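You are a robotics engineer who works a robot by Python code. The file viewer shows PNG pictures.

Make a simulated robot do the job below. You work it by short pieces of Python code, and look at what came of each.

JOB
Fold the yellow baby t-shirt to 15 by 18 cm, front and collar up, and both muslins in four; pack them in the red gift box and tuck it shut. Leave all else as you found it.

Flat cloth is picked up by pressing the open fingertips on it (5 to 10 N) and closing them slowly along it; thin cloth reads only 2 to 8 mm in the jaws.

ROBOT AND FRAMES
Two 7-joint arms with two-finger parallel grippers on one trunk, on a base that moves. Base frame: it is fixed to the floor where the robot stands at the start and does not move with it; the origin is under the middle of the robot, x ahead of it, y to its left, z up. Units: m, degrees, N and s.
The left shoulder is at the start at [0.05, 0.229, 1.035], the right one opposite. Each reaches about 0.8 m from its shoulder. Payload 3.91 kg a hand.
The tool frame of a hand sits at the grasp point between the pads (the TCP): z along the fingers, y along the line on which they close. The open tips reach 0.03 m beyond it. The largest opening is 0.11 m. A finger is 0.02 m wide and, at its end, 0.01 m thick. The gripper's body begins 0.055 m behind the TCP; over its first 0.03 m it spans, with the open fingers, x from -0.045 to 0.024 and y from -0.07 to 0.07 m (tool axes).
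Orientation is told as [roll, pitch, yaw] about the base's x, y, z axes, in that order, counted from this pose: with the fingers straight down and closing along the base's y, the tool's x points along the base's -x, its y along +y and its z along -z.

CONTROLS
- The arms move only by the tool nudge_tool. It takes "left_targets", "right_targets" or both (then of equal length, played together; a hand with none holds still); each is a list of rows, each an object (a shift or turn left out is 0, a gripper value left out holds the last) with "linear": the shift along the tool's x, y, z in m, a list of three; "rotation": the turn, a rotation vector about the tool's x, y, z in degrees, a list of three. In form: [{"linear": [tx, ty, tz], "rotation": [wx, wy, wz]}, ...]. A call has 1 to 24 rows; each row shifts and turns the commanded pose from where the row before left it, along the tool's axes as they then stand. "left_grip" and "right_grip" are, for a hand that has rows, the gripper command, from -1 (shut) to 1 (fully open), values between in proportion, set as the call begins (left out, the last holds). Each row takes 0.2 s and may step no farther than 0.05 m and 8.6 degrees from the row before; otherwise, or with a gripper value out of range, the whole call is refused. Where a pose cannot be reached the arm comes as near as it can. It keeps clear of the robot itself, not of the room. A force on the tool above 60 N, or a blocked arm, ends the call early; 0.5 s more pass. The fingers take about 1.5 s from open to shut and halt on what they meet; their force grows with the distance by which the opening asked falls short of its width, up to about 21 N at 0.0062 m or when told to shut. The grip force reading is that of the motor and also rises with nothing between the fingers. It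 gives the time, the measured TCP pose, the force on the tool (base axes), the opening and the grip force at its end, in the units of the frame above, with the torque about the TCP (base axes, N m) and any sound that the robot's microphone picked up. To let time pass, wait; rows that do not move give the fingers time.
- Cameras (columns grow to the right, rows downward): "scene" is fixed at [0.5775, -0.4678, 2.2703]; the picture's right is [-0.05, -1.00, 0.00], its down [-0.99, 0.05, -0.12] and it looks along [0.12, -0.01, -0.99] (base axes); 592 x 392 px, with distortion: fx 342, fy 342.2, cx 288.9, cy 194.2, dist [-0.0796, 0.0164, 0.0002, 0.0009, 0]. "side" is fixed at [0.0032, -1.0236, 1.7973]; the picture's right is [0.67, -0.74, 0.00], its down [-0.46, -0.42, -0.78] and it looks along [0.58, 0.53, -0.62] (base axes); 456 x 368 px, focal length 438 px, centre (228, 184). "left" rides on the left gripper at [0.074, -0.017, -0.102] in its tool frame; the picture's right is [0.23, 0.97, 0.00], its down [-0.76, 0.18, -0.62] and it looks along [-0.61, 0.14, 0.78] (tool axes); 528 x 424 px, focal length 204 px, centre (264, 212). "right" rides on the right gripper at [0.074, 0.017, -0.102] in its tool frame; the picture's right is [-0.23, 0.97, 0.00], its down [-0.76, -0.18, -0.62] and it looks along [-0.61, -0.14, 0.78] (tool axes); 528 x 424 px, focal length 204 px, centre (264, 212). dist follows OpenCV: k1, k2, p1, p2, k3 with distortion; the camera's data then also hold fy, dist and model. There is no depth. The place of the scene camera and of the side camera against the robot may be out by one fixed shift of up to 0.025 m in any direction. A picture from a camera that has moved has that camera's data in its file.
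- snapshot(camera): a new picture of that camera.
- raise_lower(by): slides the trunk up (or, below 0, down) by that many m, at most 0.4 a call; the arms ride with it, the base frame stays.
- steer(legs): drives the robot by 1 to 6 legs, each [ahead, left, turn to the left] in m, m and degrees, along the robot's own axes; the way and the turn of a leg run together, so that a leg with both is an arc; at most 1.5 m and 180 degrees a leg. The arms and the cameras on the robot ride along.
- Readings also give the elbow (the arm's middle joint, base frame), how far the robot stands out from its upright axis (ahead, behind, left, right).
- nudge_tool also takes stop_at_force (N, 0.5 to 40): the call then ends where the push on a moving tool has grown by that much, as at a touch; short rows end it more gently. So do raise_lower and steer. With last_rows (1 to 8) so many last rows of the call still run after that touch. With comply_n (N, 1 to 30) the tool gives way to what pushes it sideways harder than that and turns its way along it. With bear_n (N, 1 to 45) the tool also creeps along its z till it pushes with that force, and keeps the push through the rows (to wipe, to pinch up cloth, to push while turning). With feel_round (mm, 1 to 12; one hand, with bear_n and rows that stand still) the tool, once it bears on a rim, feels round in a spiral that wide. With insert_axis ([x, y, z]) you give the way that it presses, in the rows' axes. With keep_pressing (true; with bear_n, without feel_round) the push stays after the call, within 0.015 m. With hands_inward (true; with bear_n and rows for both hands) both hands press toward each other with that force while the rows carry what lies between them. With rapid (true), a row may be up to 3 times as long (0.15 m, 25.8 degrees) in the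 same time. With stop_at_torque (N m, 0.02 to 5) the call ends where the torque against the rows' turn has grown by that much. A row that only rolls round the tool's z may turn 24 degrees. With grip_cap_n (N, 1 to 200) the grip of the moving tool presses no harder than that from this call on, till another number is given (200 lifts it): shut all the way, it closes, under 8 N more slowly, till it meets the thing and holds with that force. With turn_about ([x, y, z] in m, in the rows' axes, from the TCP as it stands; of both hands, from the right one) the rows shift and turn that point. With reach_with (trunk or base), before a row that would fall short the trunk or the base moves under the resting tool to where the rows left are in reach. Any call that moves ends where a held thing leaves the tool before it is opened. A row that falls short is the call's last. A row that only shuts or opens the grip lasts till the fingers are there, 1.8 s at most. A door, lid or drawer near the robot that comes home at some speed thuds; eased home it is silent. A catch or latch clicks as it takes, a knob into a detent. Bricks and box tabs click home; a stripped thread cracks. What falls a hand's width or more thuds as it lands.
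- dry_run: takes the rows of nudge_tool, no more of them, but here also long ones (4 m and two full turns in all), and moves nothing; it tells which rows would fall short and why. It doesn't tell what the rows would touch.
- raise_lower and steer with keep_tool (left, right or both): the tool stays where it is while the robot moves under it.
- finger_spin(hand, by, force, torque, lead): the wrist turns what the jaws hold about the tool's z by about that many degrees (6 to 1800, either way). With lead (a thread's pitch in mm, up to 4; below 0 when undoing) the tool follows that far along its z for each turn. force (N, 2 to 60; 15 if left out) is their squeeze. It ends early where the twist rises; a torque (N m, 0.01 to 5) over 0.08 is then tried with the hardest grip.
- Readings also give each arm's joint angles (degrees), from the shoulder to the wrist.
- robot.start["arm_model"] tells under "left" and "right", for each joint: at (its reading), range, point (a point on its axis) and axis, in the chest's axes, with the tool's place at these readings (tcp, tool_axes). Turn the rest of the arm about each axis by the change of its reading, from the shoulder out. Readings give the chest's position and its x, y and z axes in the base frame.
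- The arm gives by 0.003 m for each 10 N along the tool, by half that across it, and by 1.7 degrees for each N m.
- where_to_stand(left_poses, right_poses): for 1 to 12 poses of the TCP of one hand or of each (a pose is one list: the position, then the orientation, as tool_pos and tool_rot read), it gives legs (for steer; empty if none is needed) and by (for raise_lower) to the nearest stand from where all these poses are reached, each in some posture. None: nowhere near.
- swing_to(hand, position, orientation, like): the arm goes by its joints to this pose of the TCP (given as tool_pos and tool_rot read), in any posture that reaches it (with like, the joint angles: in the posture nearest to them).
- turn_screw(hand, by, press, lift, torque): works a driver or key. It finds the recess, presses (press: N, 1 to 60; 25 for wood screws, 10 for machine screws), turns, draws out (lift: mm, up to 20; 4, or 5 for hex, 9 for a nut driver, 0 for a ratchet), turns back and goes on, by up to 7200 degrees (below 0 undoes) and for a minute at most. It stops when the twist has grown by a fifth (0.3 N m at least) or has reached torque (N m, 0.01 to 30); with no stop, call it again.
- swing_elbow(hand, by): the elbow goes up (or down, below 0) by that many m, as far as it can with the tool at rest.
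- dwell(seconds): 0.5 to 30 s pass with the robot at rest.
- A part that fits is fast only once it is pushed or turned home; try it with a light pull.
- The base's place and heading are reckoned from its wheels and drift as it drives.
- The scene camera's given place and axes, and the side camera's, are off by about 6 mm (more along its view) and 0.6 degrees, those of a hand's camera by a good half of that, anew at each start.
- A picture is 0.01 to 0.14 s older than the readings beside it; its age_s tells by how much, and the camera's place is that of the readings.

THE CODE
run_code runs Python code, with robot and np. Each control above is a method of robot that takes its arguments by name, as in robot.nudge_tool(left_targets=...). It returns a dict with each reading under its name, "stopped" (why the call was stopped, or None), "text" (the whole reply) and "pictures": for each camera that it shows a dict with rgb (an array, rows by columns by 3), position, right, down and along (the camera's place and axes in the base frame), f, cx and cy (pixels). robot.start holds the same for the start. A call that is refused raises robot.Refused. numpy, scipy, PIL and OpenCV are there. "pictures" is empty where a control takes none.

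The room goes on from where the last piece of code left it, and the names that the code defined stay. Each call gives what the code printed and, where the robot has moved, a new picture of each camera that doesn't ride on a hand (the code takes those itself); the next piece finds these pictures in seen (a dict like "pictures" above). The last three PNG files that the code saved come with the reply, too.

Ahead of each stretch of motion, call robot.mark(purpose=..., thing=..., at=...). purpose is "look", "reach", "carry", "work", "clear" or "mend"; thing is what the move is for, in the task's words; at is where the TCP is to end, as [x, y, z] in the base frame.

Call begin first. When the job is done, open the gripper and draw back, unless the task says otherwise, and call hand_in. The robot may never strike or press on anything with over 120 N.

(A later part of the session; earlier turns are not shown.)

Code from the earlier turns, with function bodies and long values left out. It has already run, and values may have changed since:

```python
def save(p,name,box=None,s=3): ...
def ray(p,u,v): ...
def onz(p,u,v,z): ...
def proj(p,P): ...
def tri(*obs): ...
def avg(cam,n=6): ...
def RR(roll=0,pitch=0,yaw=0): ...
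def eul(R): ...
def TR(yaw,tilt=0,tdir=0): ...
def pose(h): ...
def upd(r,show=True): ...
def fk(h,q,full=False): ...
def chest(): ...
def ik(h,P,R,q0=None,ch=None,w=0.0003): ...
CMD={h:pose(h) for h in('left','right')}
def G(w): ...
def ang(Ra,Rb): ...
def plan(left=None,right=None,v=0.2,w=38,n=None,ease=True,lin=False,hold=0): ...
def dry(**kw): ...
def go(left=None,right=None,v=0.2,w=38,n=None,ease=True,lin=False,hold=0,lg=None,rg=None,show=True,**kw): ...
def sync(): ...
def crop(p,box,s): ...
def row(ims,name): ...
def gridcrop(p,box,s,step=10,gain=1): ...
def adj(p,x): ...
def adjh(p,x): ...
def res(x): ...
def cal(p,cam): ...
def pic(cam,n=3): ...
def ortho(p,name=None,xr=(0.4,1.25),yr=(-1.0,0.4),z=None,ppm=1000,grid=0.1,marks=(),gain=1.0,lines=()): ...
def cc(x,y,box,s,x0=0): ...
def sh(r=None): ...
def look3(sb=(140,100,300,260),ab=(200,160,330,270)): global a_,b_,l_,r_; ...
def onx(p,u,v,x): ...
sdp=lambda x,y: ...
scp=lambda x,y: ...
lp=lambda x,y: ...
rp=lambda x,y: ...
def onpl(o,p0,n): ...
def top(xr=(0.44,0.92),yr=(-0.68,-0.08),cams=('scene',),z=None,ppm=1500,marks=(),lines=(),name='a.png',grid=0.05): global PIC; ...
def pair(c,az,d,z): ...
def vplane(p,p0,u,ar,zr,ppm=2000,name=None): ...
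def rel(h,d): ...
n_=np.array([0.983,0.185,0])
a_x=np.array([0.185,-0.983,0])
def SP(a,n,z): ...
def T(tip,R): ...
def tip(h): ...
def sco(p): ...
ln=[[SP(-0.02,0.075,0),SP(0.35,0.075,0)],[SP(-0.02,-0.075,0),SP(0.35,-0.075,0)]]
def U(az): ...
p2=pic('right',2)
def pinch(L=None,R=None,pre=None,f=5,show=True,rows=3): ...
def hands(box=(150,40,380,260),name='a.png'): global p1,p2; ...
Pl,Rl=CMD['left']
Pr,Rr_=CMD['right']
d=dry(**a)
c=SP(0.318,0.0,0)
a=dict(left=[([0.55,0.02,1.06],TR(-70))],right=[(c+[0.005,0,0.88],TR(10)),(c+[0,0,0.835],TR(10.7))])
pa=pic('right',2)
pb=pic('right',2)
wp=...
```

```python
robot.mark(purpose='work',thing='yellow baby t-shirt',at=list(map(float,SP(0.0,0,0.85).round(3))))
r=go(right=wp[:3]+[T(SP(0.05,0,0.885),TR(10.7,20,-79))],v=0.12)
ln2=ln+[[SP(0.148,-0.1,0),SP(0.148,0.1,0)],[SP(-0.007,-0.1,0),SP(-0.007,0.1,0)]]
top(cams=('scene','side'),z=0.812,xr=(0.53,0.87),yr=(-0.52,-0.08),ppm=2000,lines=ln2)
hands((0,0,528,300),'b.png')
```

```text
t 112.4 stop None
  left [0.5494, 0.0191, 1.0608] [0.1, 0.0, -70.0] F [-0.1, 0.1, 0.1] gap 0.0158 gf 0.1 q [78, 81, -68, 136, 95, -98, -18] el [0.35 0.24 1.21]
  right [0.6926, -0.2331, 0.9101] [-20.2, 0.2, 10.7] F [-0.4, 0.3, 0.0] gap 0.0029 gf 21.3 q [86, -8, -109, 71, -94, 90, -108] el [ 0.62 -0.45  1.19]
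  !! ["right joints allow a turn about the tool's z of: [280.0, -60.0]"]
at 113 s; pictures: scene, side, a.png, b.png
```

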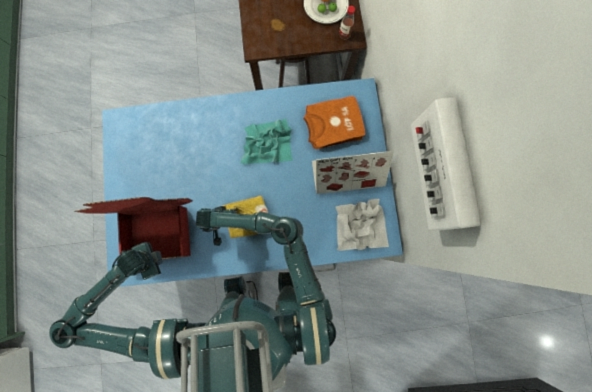

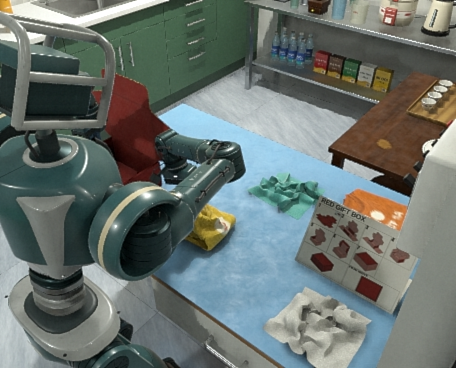

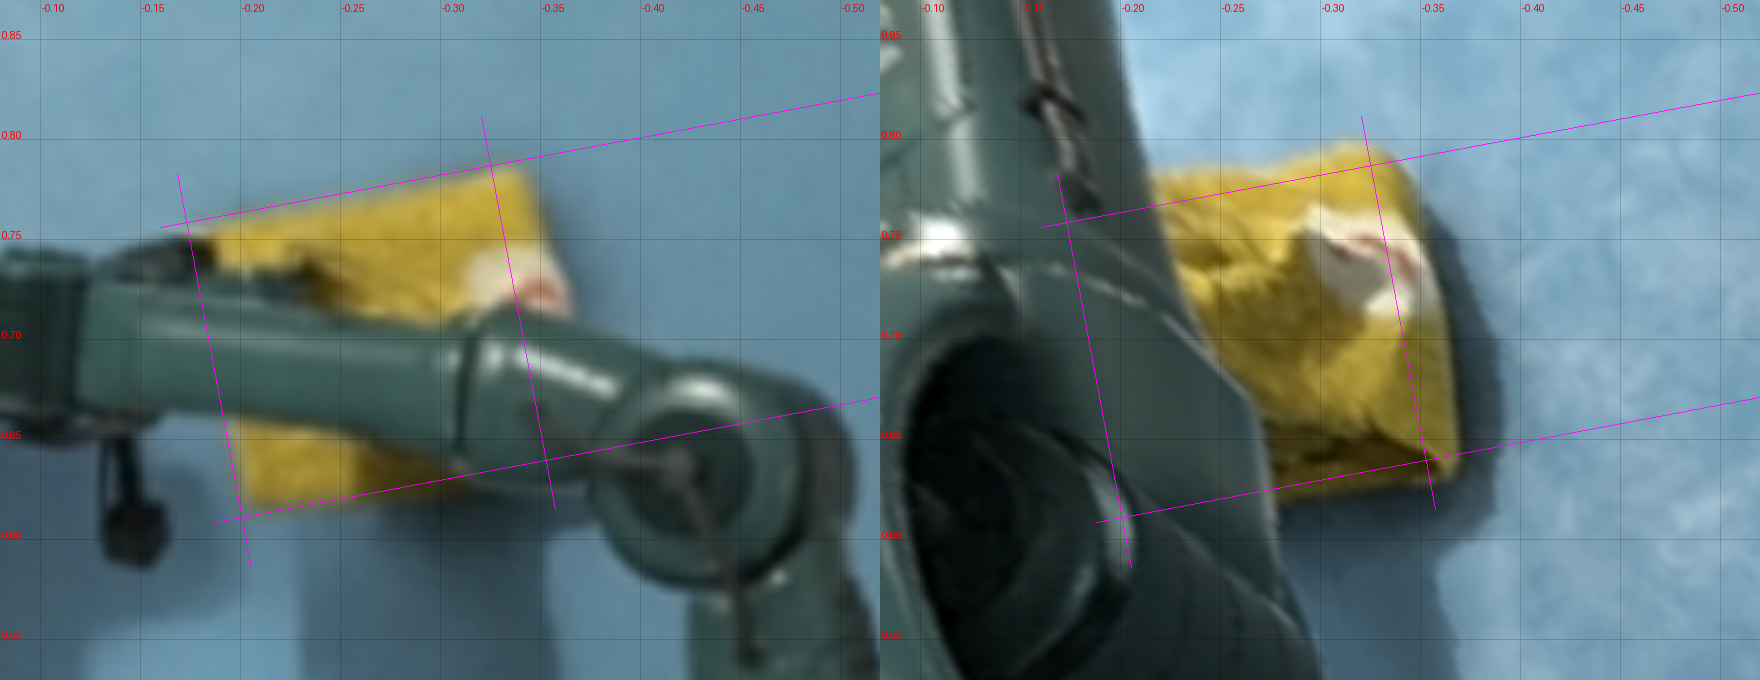

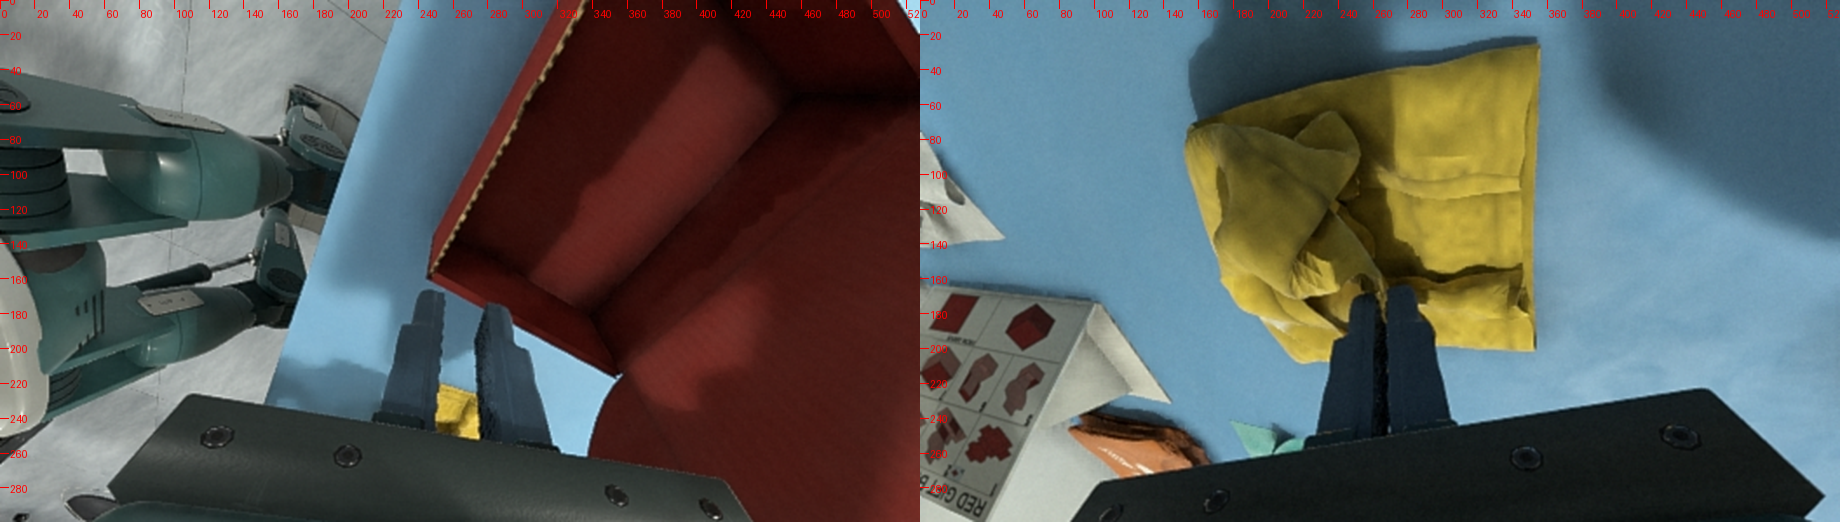

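```python
row([gridcrop(p2,(140,15,370,215),5,10,gain=1.3),gridcrop(PIC['side'],(175,195,245,260),10)],'a.png')
```

```text
at 113 s; pictures: a.png
```

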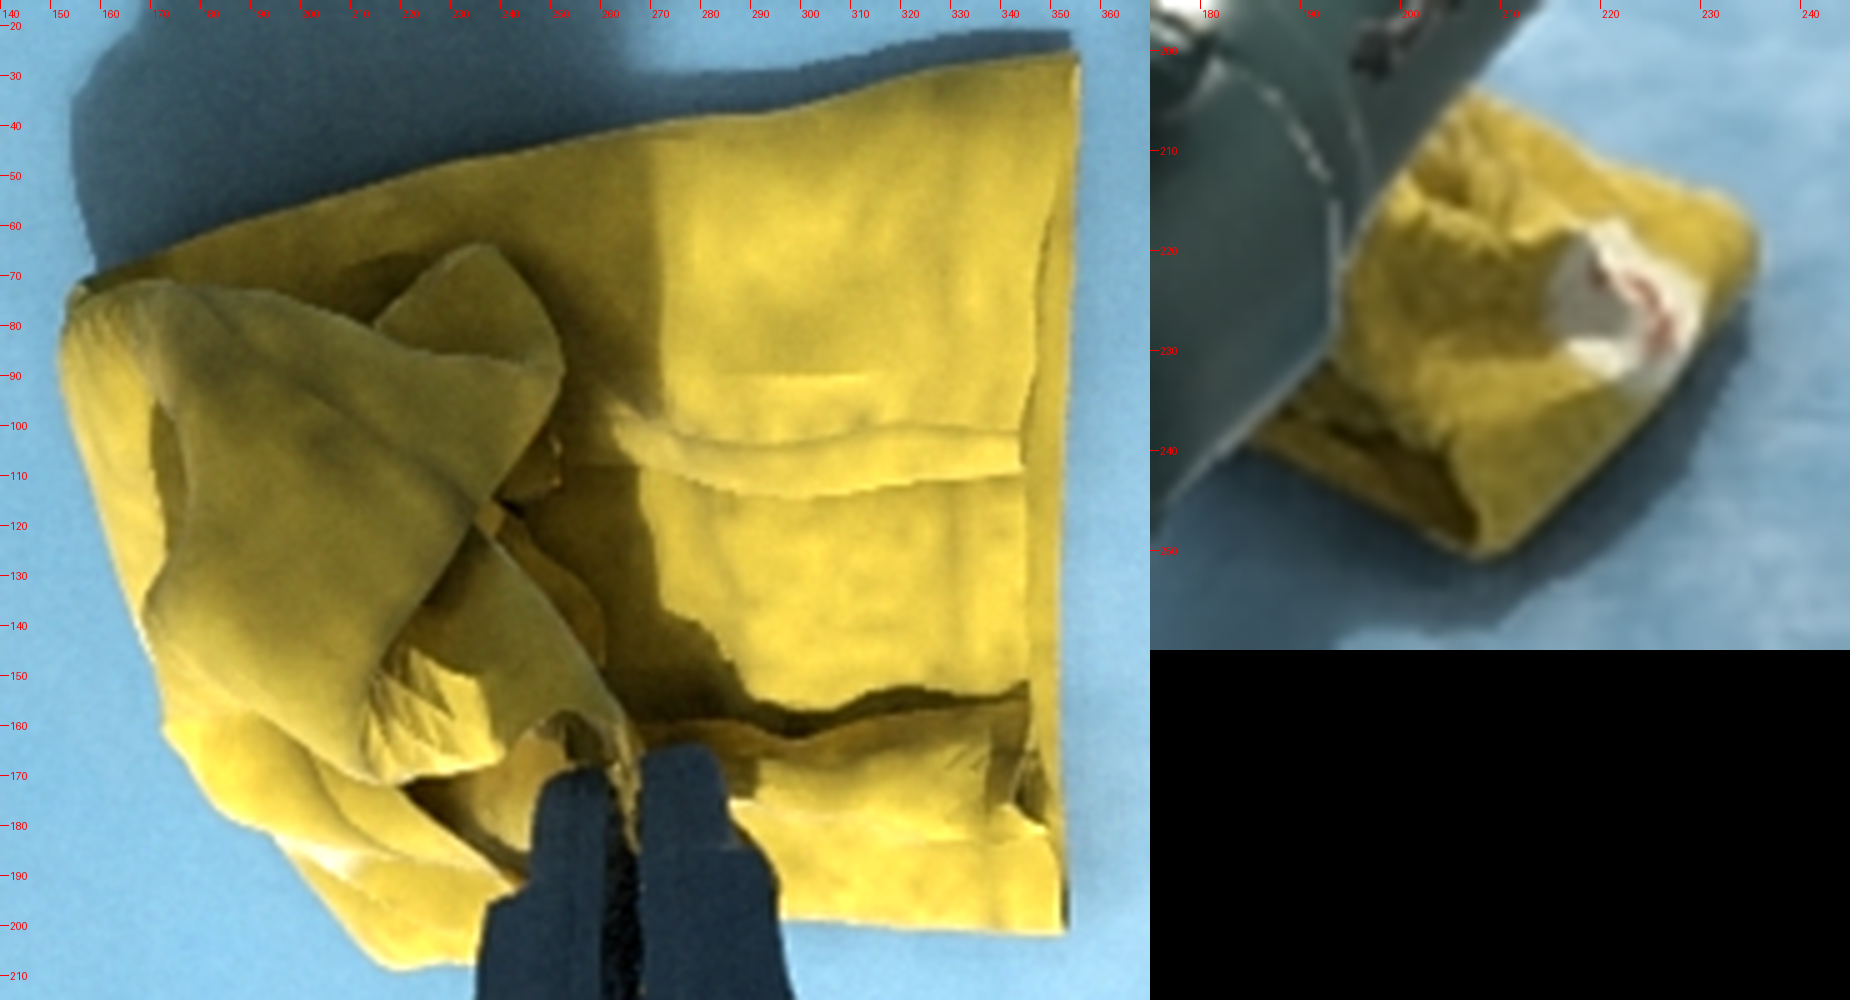

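```python
r=go(right=[T(SP(0.005,0,0.872),TR(10.7,24,-79)),T(SP(-0.003,0,0.85),TR(10.7,26,-79)),T(SP(0.002,0,0.824),TR(10.7,28,-79))],v=0.08)
top(cams=('scene','right'),z=0.818,xr=(0.53,0.87),yr=(-0.48,-0.08),ppm=2200,lines=ln2)
row([gridcrop(PIC['right'],(40,0,370,240),3.5,20,gain=1.3),gridcrop(pic('side',4),(165,190,245,260),8)],'b.png')
```

```text
t 114.7 stop None
  left [0.5494, 0.0192, 1.0607] [0.1, 0.0, -69.9] F [0.0, 0.0, 0.1] gap 0.0158 gf 0.2 q [78, 81, -68, 136, 95, -98, -18] el [0.35 0.24 1.21]
  right [0.6846, -0.1794, 0.8588] [-27.4, -0.3, 10.7] F [-0.5, 0.4, -0.2] gap 0.0025 gf 21.2 q [67, -24, -98, 44, -119, 101, -116] el [ 0.57 -0.37  1.1 ]
  !! ["right hand out of reach, approached as far as the arm can: row 8 (row 8: the arm would meet the robot's body; short by 0.007 m and 1.0 degrees)", "right joints allow a turn about the tool's z of: [0.0, -50.0]"]
  off right [0.0009 0.0027 0.0083] 0.6
at 115 s; pictures: scene, side, a.png, b.png
```

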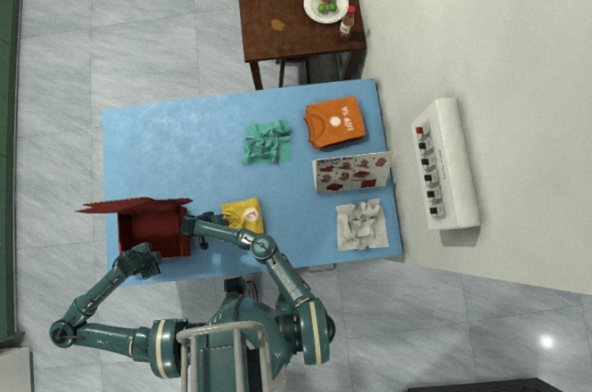

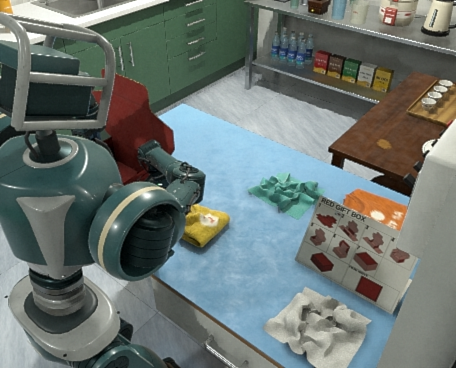

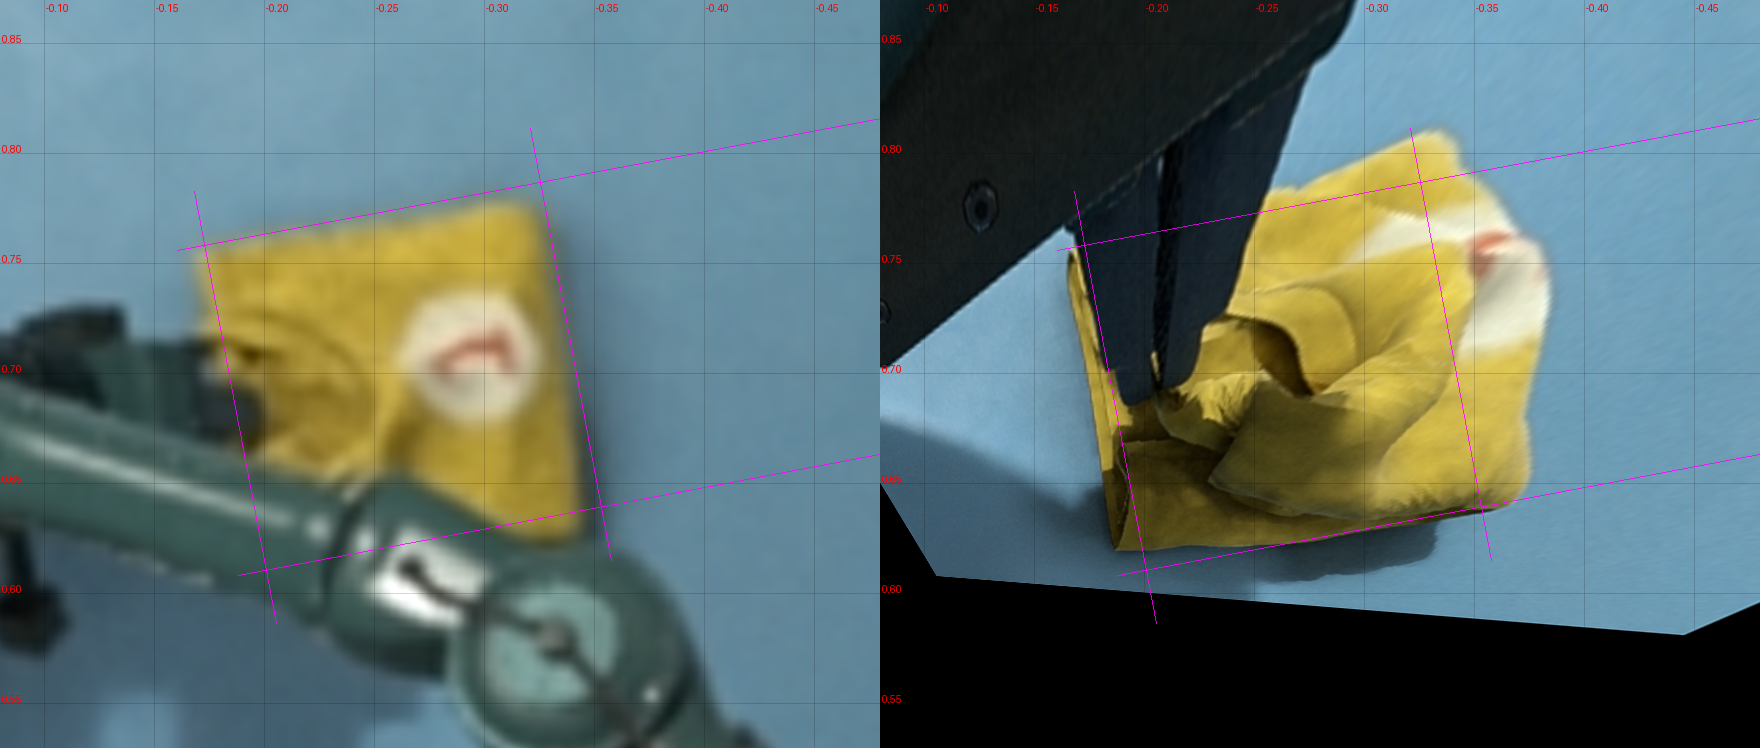

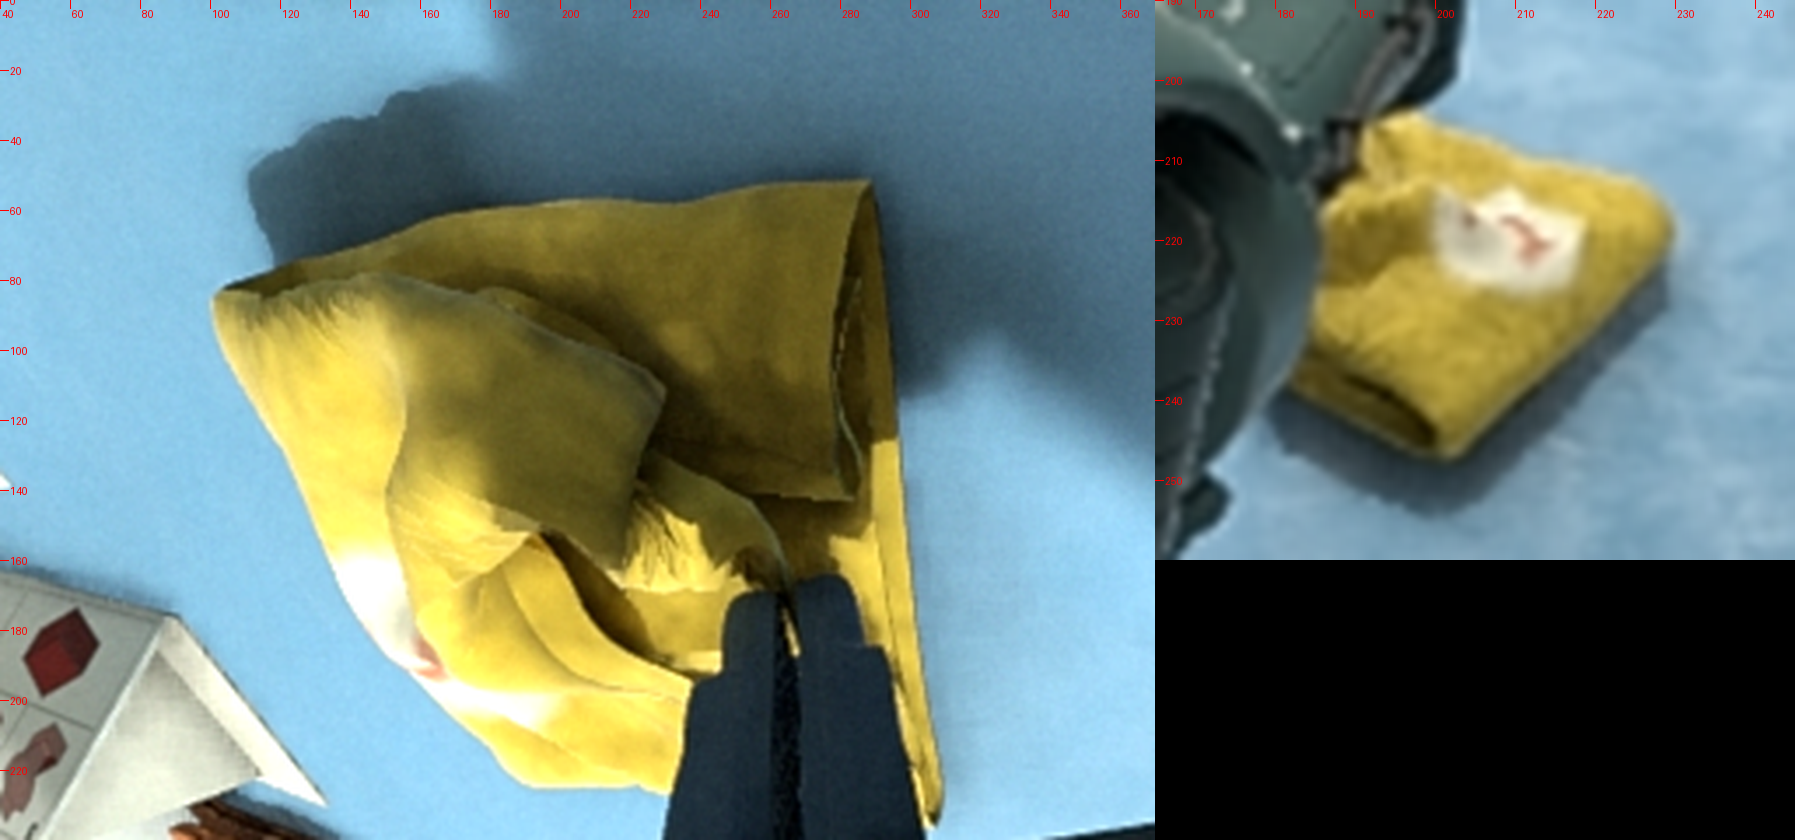

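```python
robot.mark(purpose='clear',thing='yellow baby t-shirt',at=[0.72,-0.40,1.0])
Pr,Rr_=CMD['right']
go(right=[Pr+[0,0,0.001]],n=1,hold=1,rg=0.02,show=False)
a=dict(right=[(Pr+[-0.002,0.008,0.035],TR(10,20,-79)),(Pr+[0.005,-0.04,0.10],TR(5,10,-79)),([0.72,-0.42,1.0],TR(0))])
d=dry(**a);r=go(**a,v=0.15)
top(cams=('scene','side'),z=0.822,xr=(0.53,0.87),yr=(-0.46,-0.08),ppm=2300,lines=ln2)
row([gridcrop(pic('right',3),(250,20,480,200),4,20,gain=1.1),gridcrop(PIC['side'],(165,190,245,260),10)],'b.png')
```

```text
dry 10 rows: every row is in reach
t 118.8 stop None
  left [0.5494, 0.0192, 1.0608] [0.1, 0.0, -69.9] F [0.1, 0.0, -0.1] gap 0.0158 gf 0.0 q [78, 81, -68, 136, 95, -98, -18] el [0.35 0.24 1.21]
  right [0.72, -0.4204, 1.0] [-0.1, 0.0, -0.2] F [-0.1, 0.1, 0.0] gap 0.0194 gf 0.0 q [78, 38, -80, 103, -98, 95, -114] el [ 0.58 -0.69  1.17]
  !! ["right joints allow a turn about the tool's z of: [290.0, -50.0]"]
at 119 s; pictures: scene, side, a.png, b.png
```

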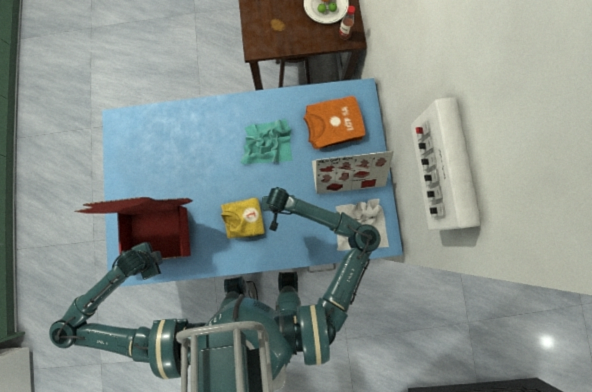

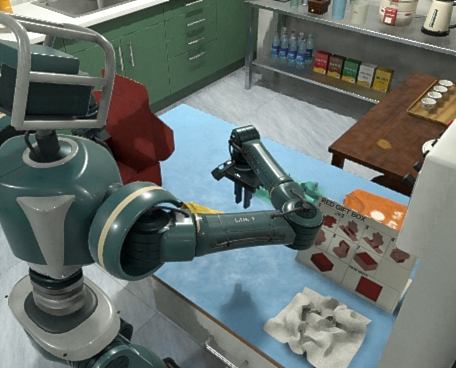

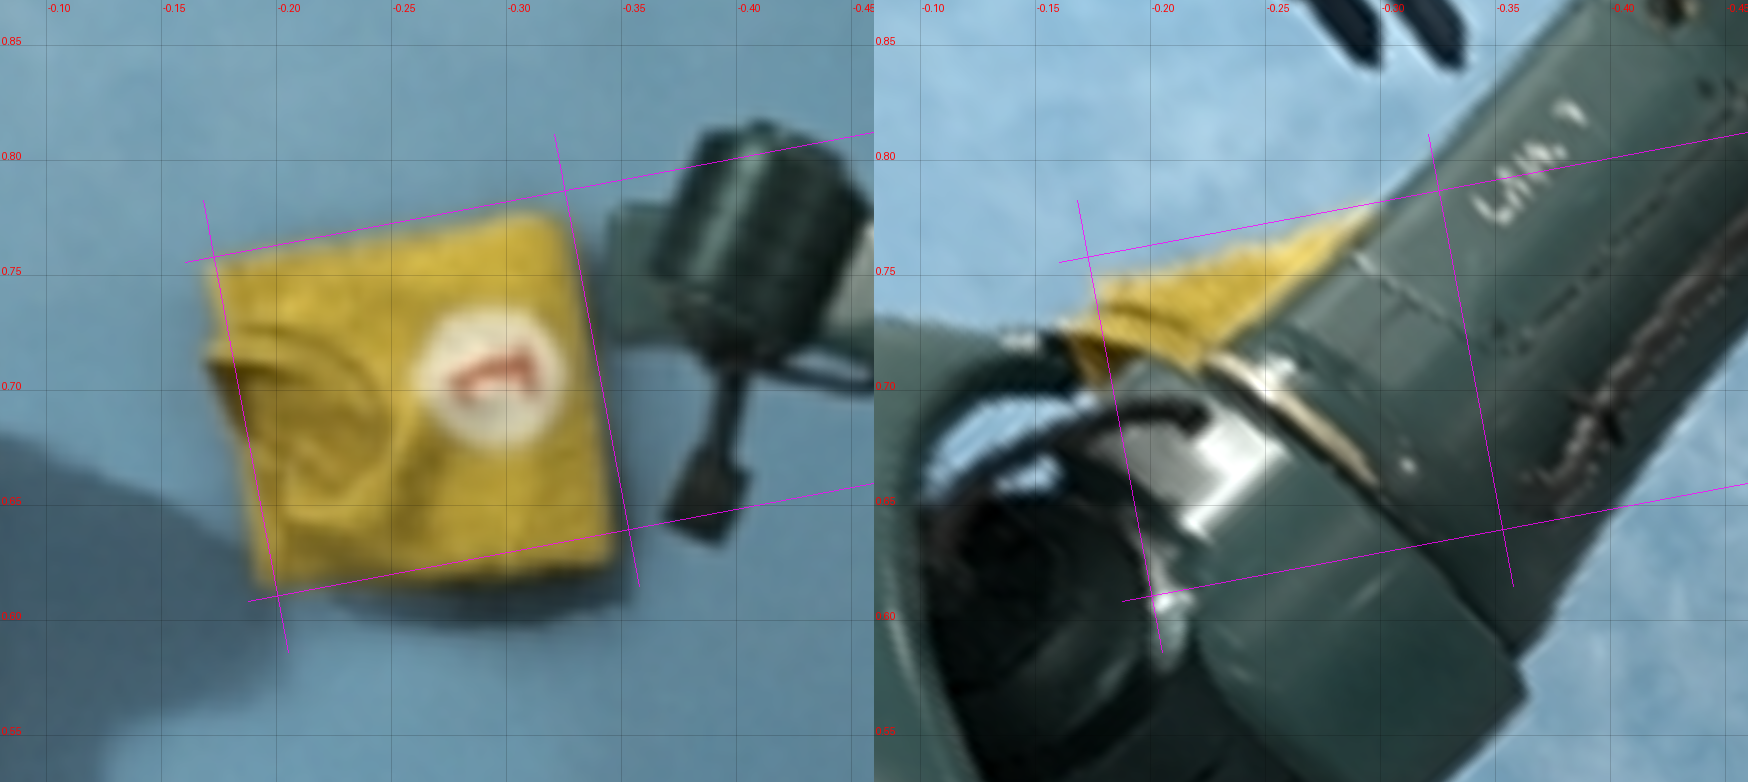

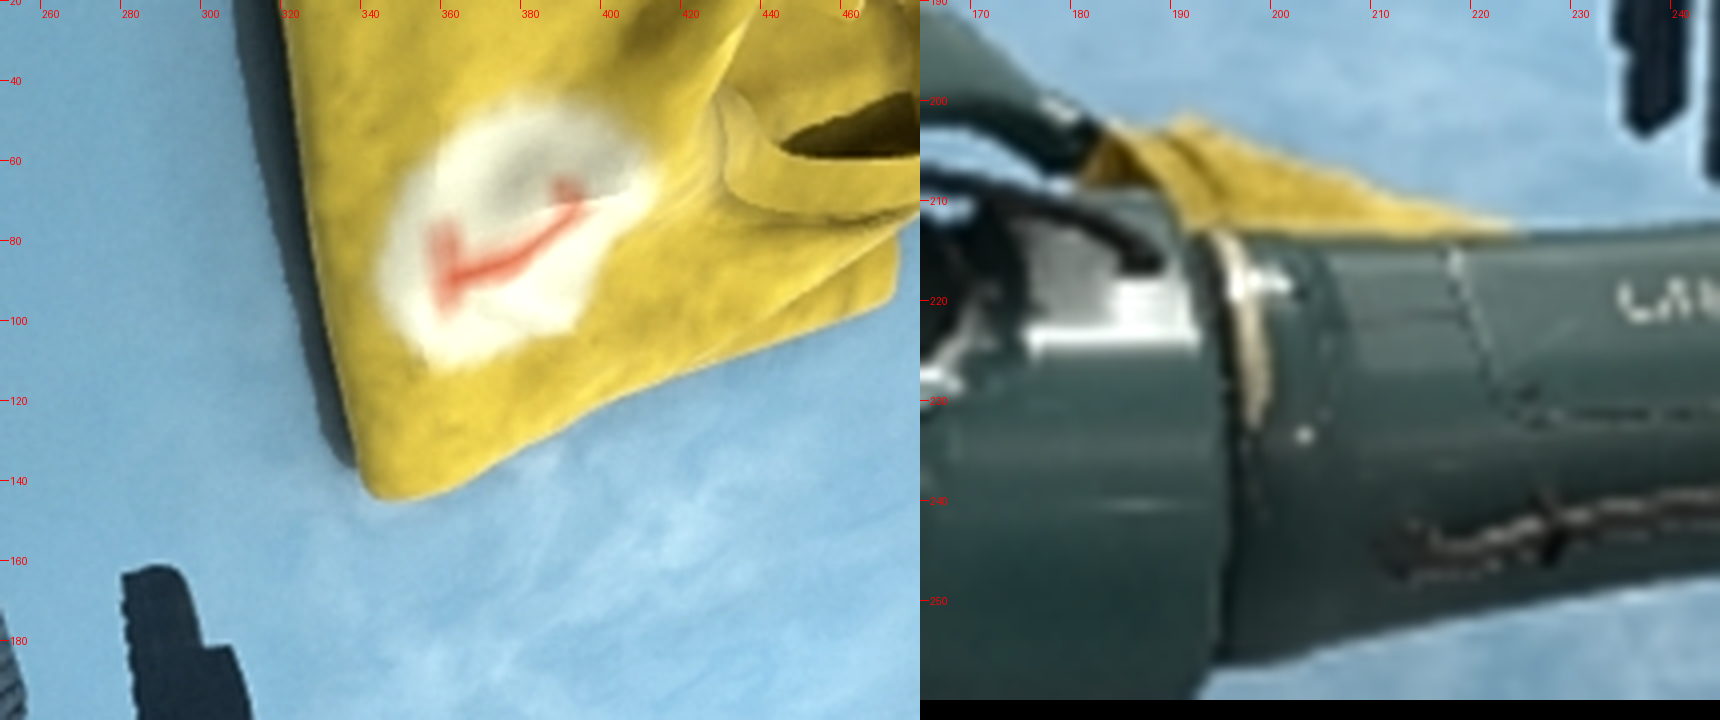

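```python
robot.mark(purpose='reach',thing='yellow baby t-shirt',at=[0.64,-0.205,0.845])
a=dict(left=[([0.60,-0.08,1.0],TR(-76,8,-80)),([0.645,-0.15,0.925],TR(-79,15,-79))])
d=dry(**a);r=go(**a,v=0.15,lg=0.035)
l_=pic('left',3);save(l_,'a.png',(130,70,450,290),5)
```

```text
dry 7 rows: every row is in reach
t 121.0 stop None
  left [0.6459, -0.1498, 0.9235] [-0.1, -14.4, -78.8] F [0.4, 0.3, 0.7] gap 0.0349 gf 0.0 q [63, 47, -79, 116, 74, -76, -15] el [0.49 0.16 1.12]
  right [0.7197, -0.4202, 1.0001] [-0.1, 0.0, -0.1] F [0.1, 0.1, 0.0] gap 0.0194 gf 0.1 q [78, 38, -80, 103, -98, 95, -114] el [ 0.58 -0.69  1.17]
  !! ["left joints allow a turn about the tool's z of: [160.0, -190.0]"]
at 121 s; pictures: scene, side, a.png
```

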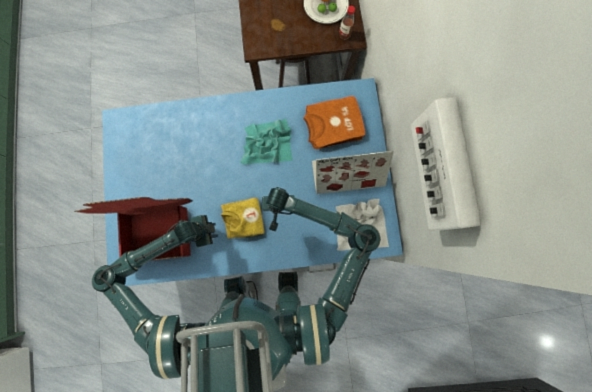

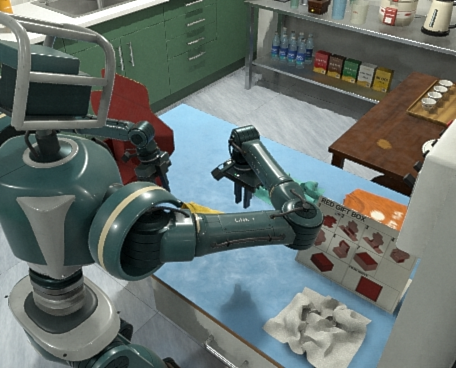

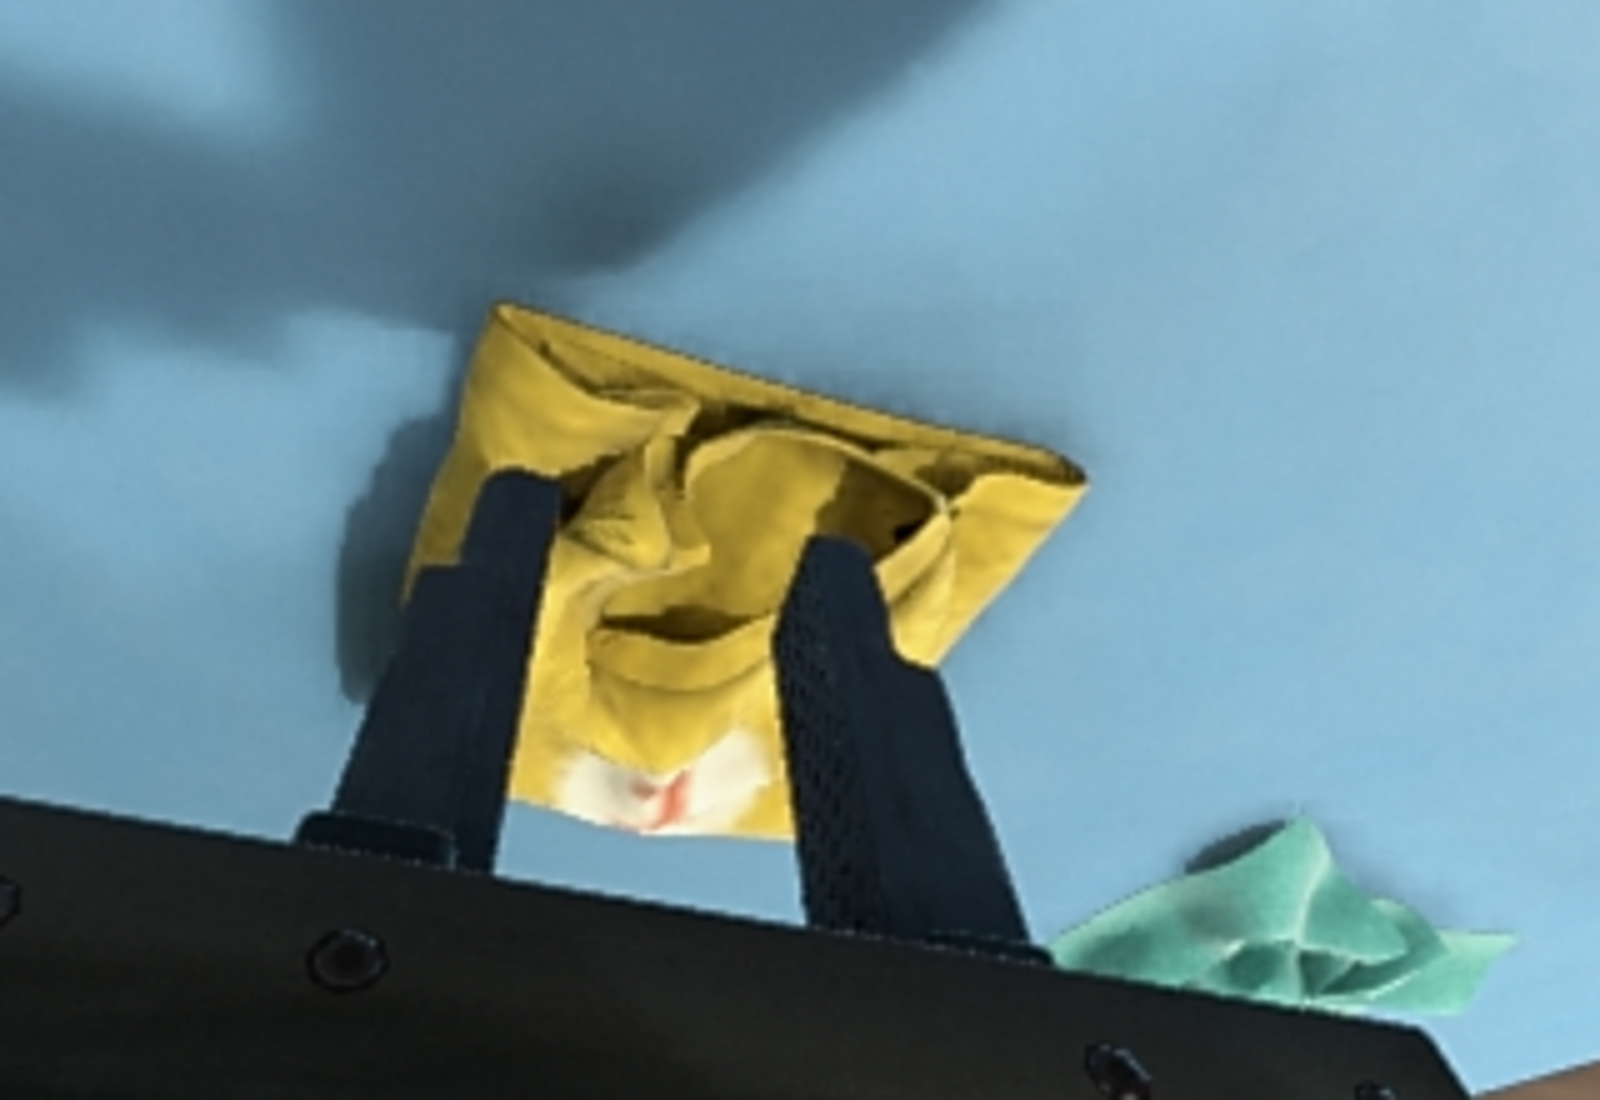

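```python
robot.mark(purpose='work',thing='yellow baby t-shirt',at=[0.575,-0.30,0.84])
Rh=TR(-79,35,101)
a=dict(right=[T(SP(0.125,-0.004,0.90),TR(-70,30,101)),T(SP(0.108,-0.004,0.845),Rh)])
d=dry(**a);go(**a,v=0.15,rg=0.075,show=False)
r=go(right=[T(SP(0.108,-0.004,0.803),Rh)],v=0.025,ease=False,stop_at_force=4)
print(tip('right'))
hands((60,0,480,290))
```

```text
dry 13 rows: every row is in reach
t 126.4 stop stopped in row 9 (right hand): the force on the tool changed by as much as was asked; the commanded pose now lies on the row's line, as far along as the tool got
  left [0.6453, -0.1495, 0.924] [0.0, -14.5, -78.7] F [0.3, 0.3, 0.8] gap 0.0349 gf 0.1 q [63, 47, -79, 116, 73, -76, -15] el [0.49 0.16 1.12]
  right [0.7056, -0.3169, 0.8395] [-0.1, 35.0, -78.8] F [0.5, -0.5, 1.7] gap 0.0749 gf 0.1 q [50, 32, -73, 87, -94, 60, -56] el [ 0.55 -0.66  1.04]
  !! ["right joints allow a turn about the tool's z of: [230.0, -110.0]", "stopped in row 9 (right hand): the force on the tool changed by as much as was asked; the commanded pose now lies on the row's line, as far along as the tool got"]
[ 0.7022064  -0.30003061  0.81492548]
at 126 s; pictures: scene, side, a.png
```

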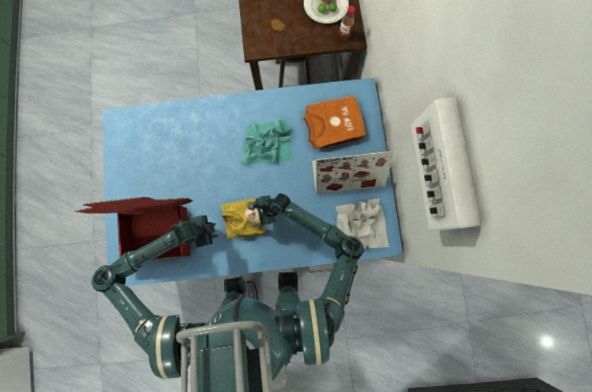

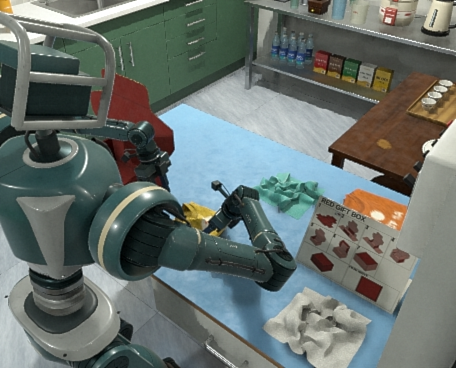

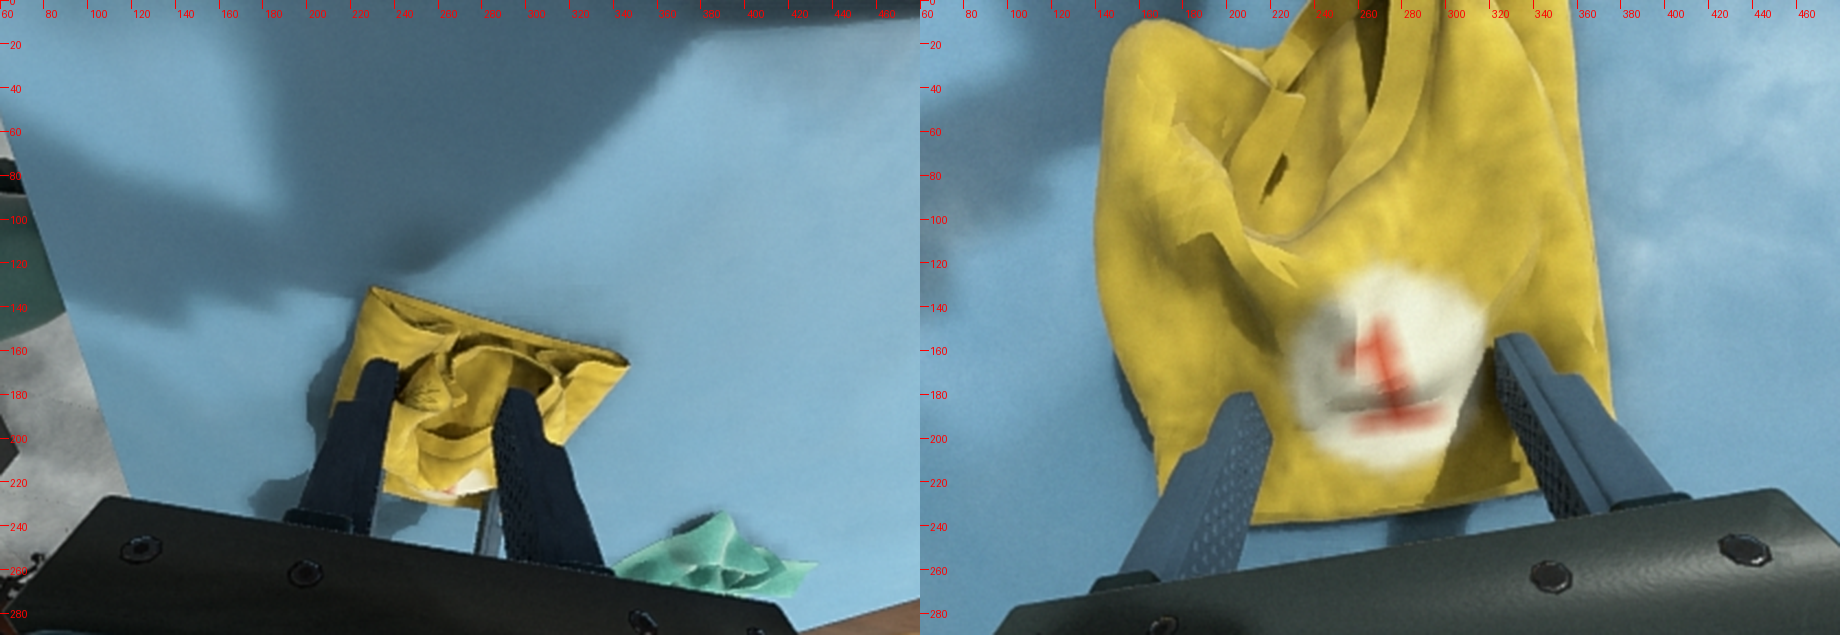

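```python
a=dict(right=[T([0.578,-0.295,0.8145],TR(-87,35,93))])
d=dry(**a);r=go(**a,v=0.05,bear_n=3)
top(cams=('scene','left'),z=0.822,xr=(0.44,0.76),yr=(-0.42,-0.08),ppm=2600)
hands((60,0,480,290),'b.png')
```

```text
dry 5 rows: every row is in reach
t 129.7 stop None
  left [0.6456, -0.1495, 0.9239] [0.0, -14.5, -78.7] F [0.3, 0.3, 0.7] gap 0.0349 gf 0.0 q [63, 47, -79, 116, 73, -76, -15] el [0.49 0.16 1.12]
  right [0.5787, -0.3126, 0.8395] [0.2, 35.3, -87.0] F [1.3, -0.2, 2.1] gap 0.0749 gf 0.0 q [40, 42, -77, 116, -120, 53, -23] el [ 0.49 -0.71  1.03]
  !! ["right joints allow a turn about the tool's z of: [230.0, -230.0]"]
  off right [-0.0002 -0.0004  0.0004] 0.4
at 130 s; pictures: scene, side, a.png, b.png
```

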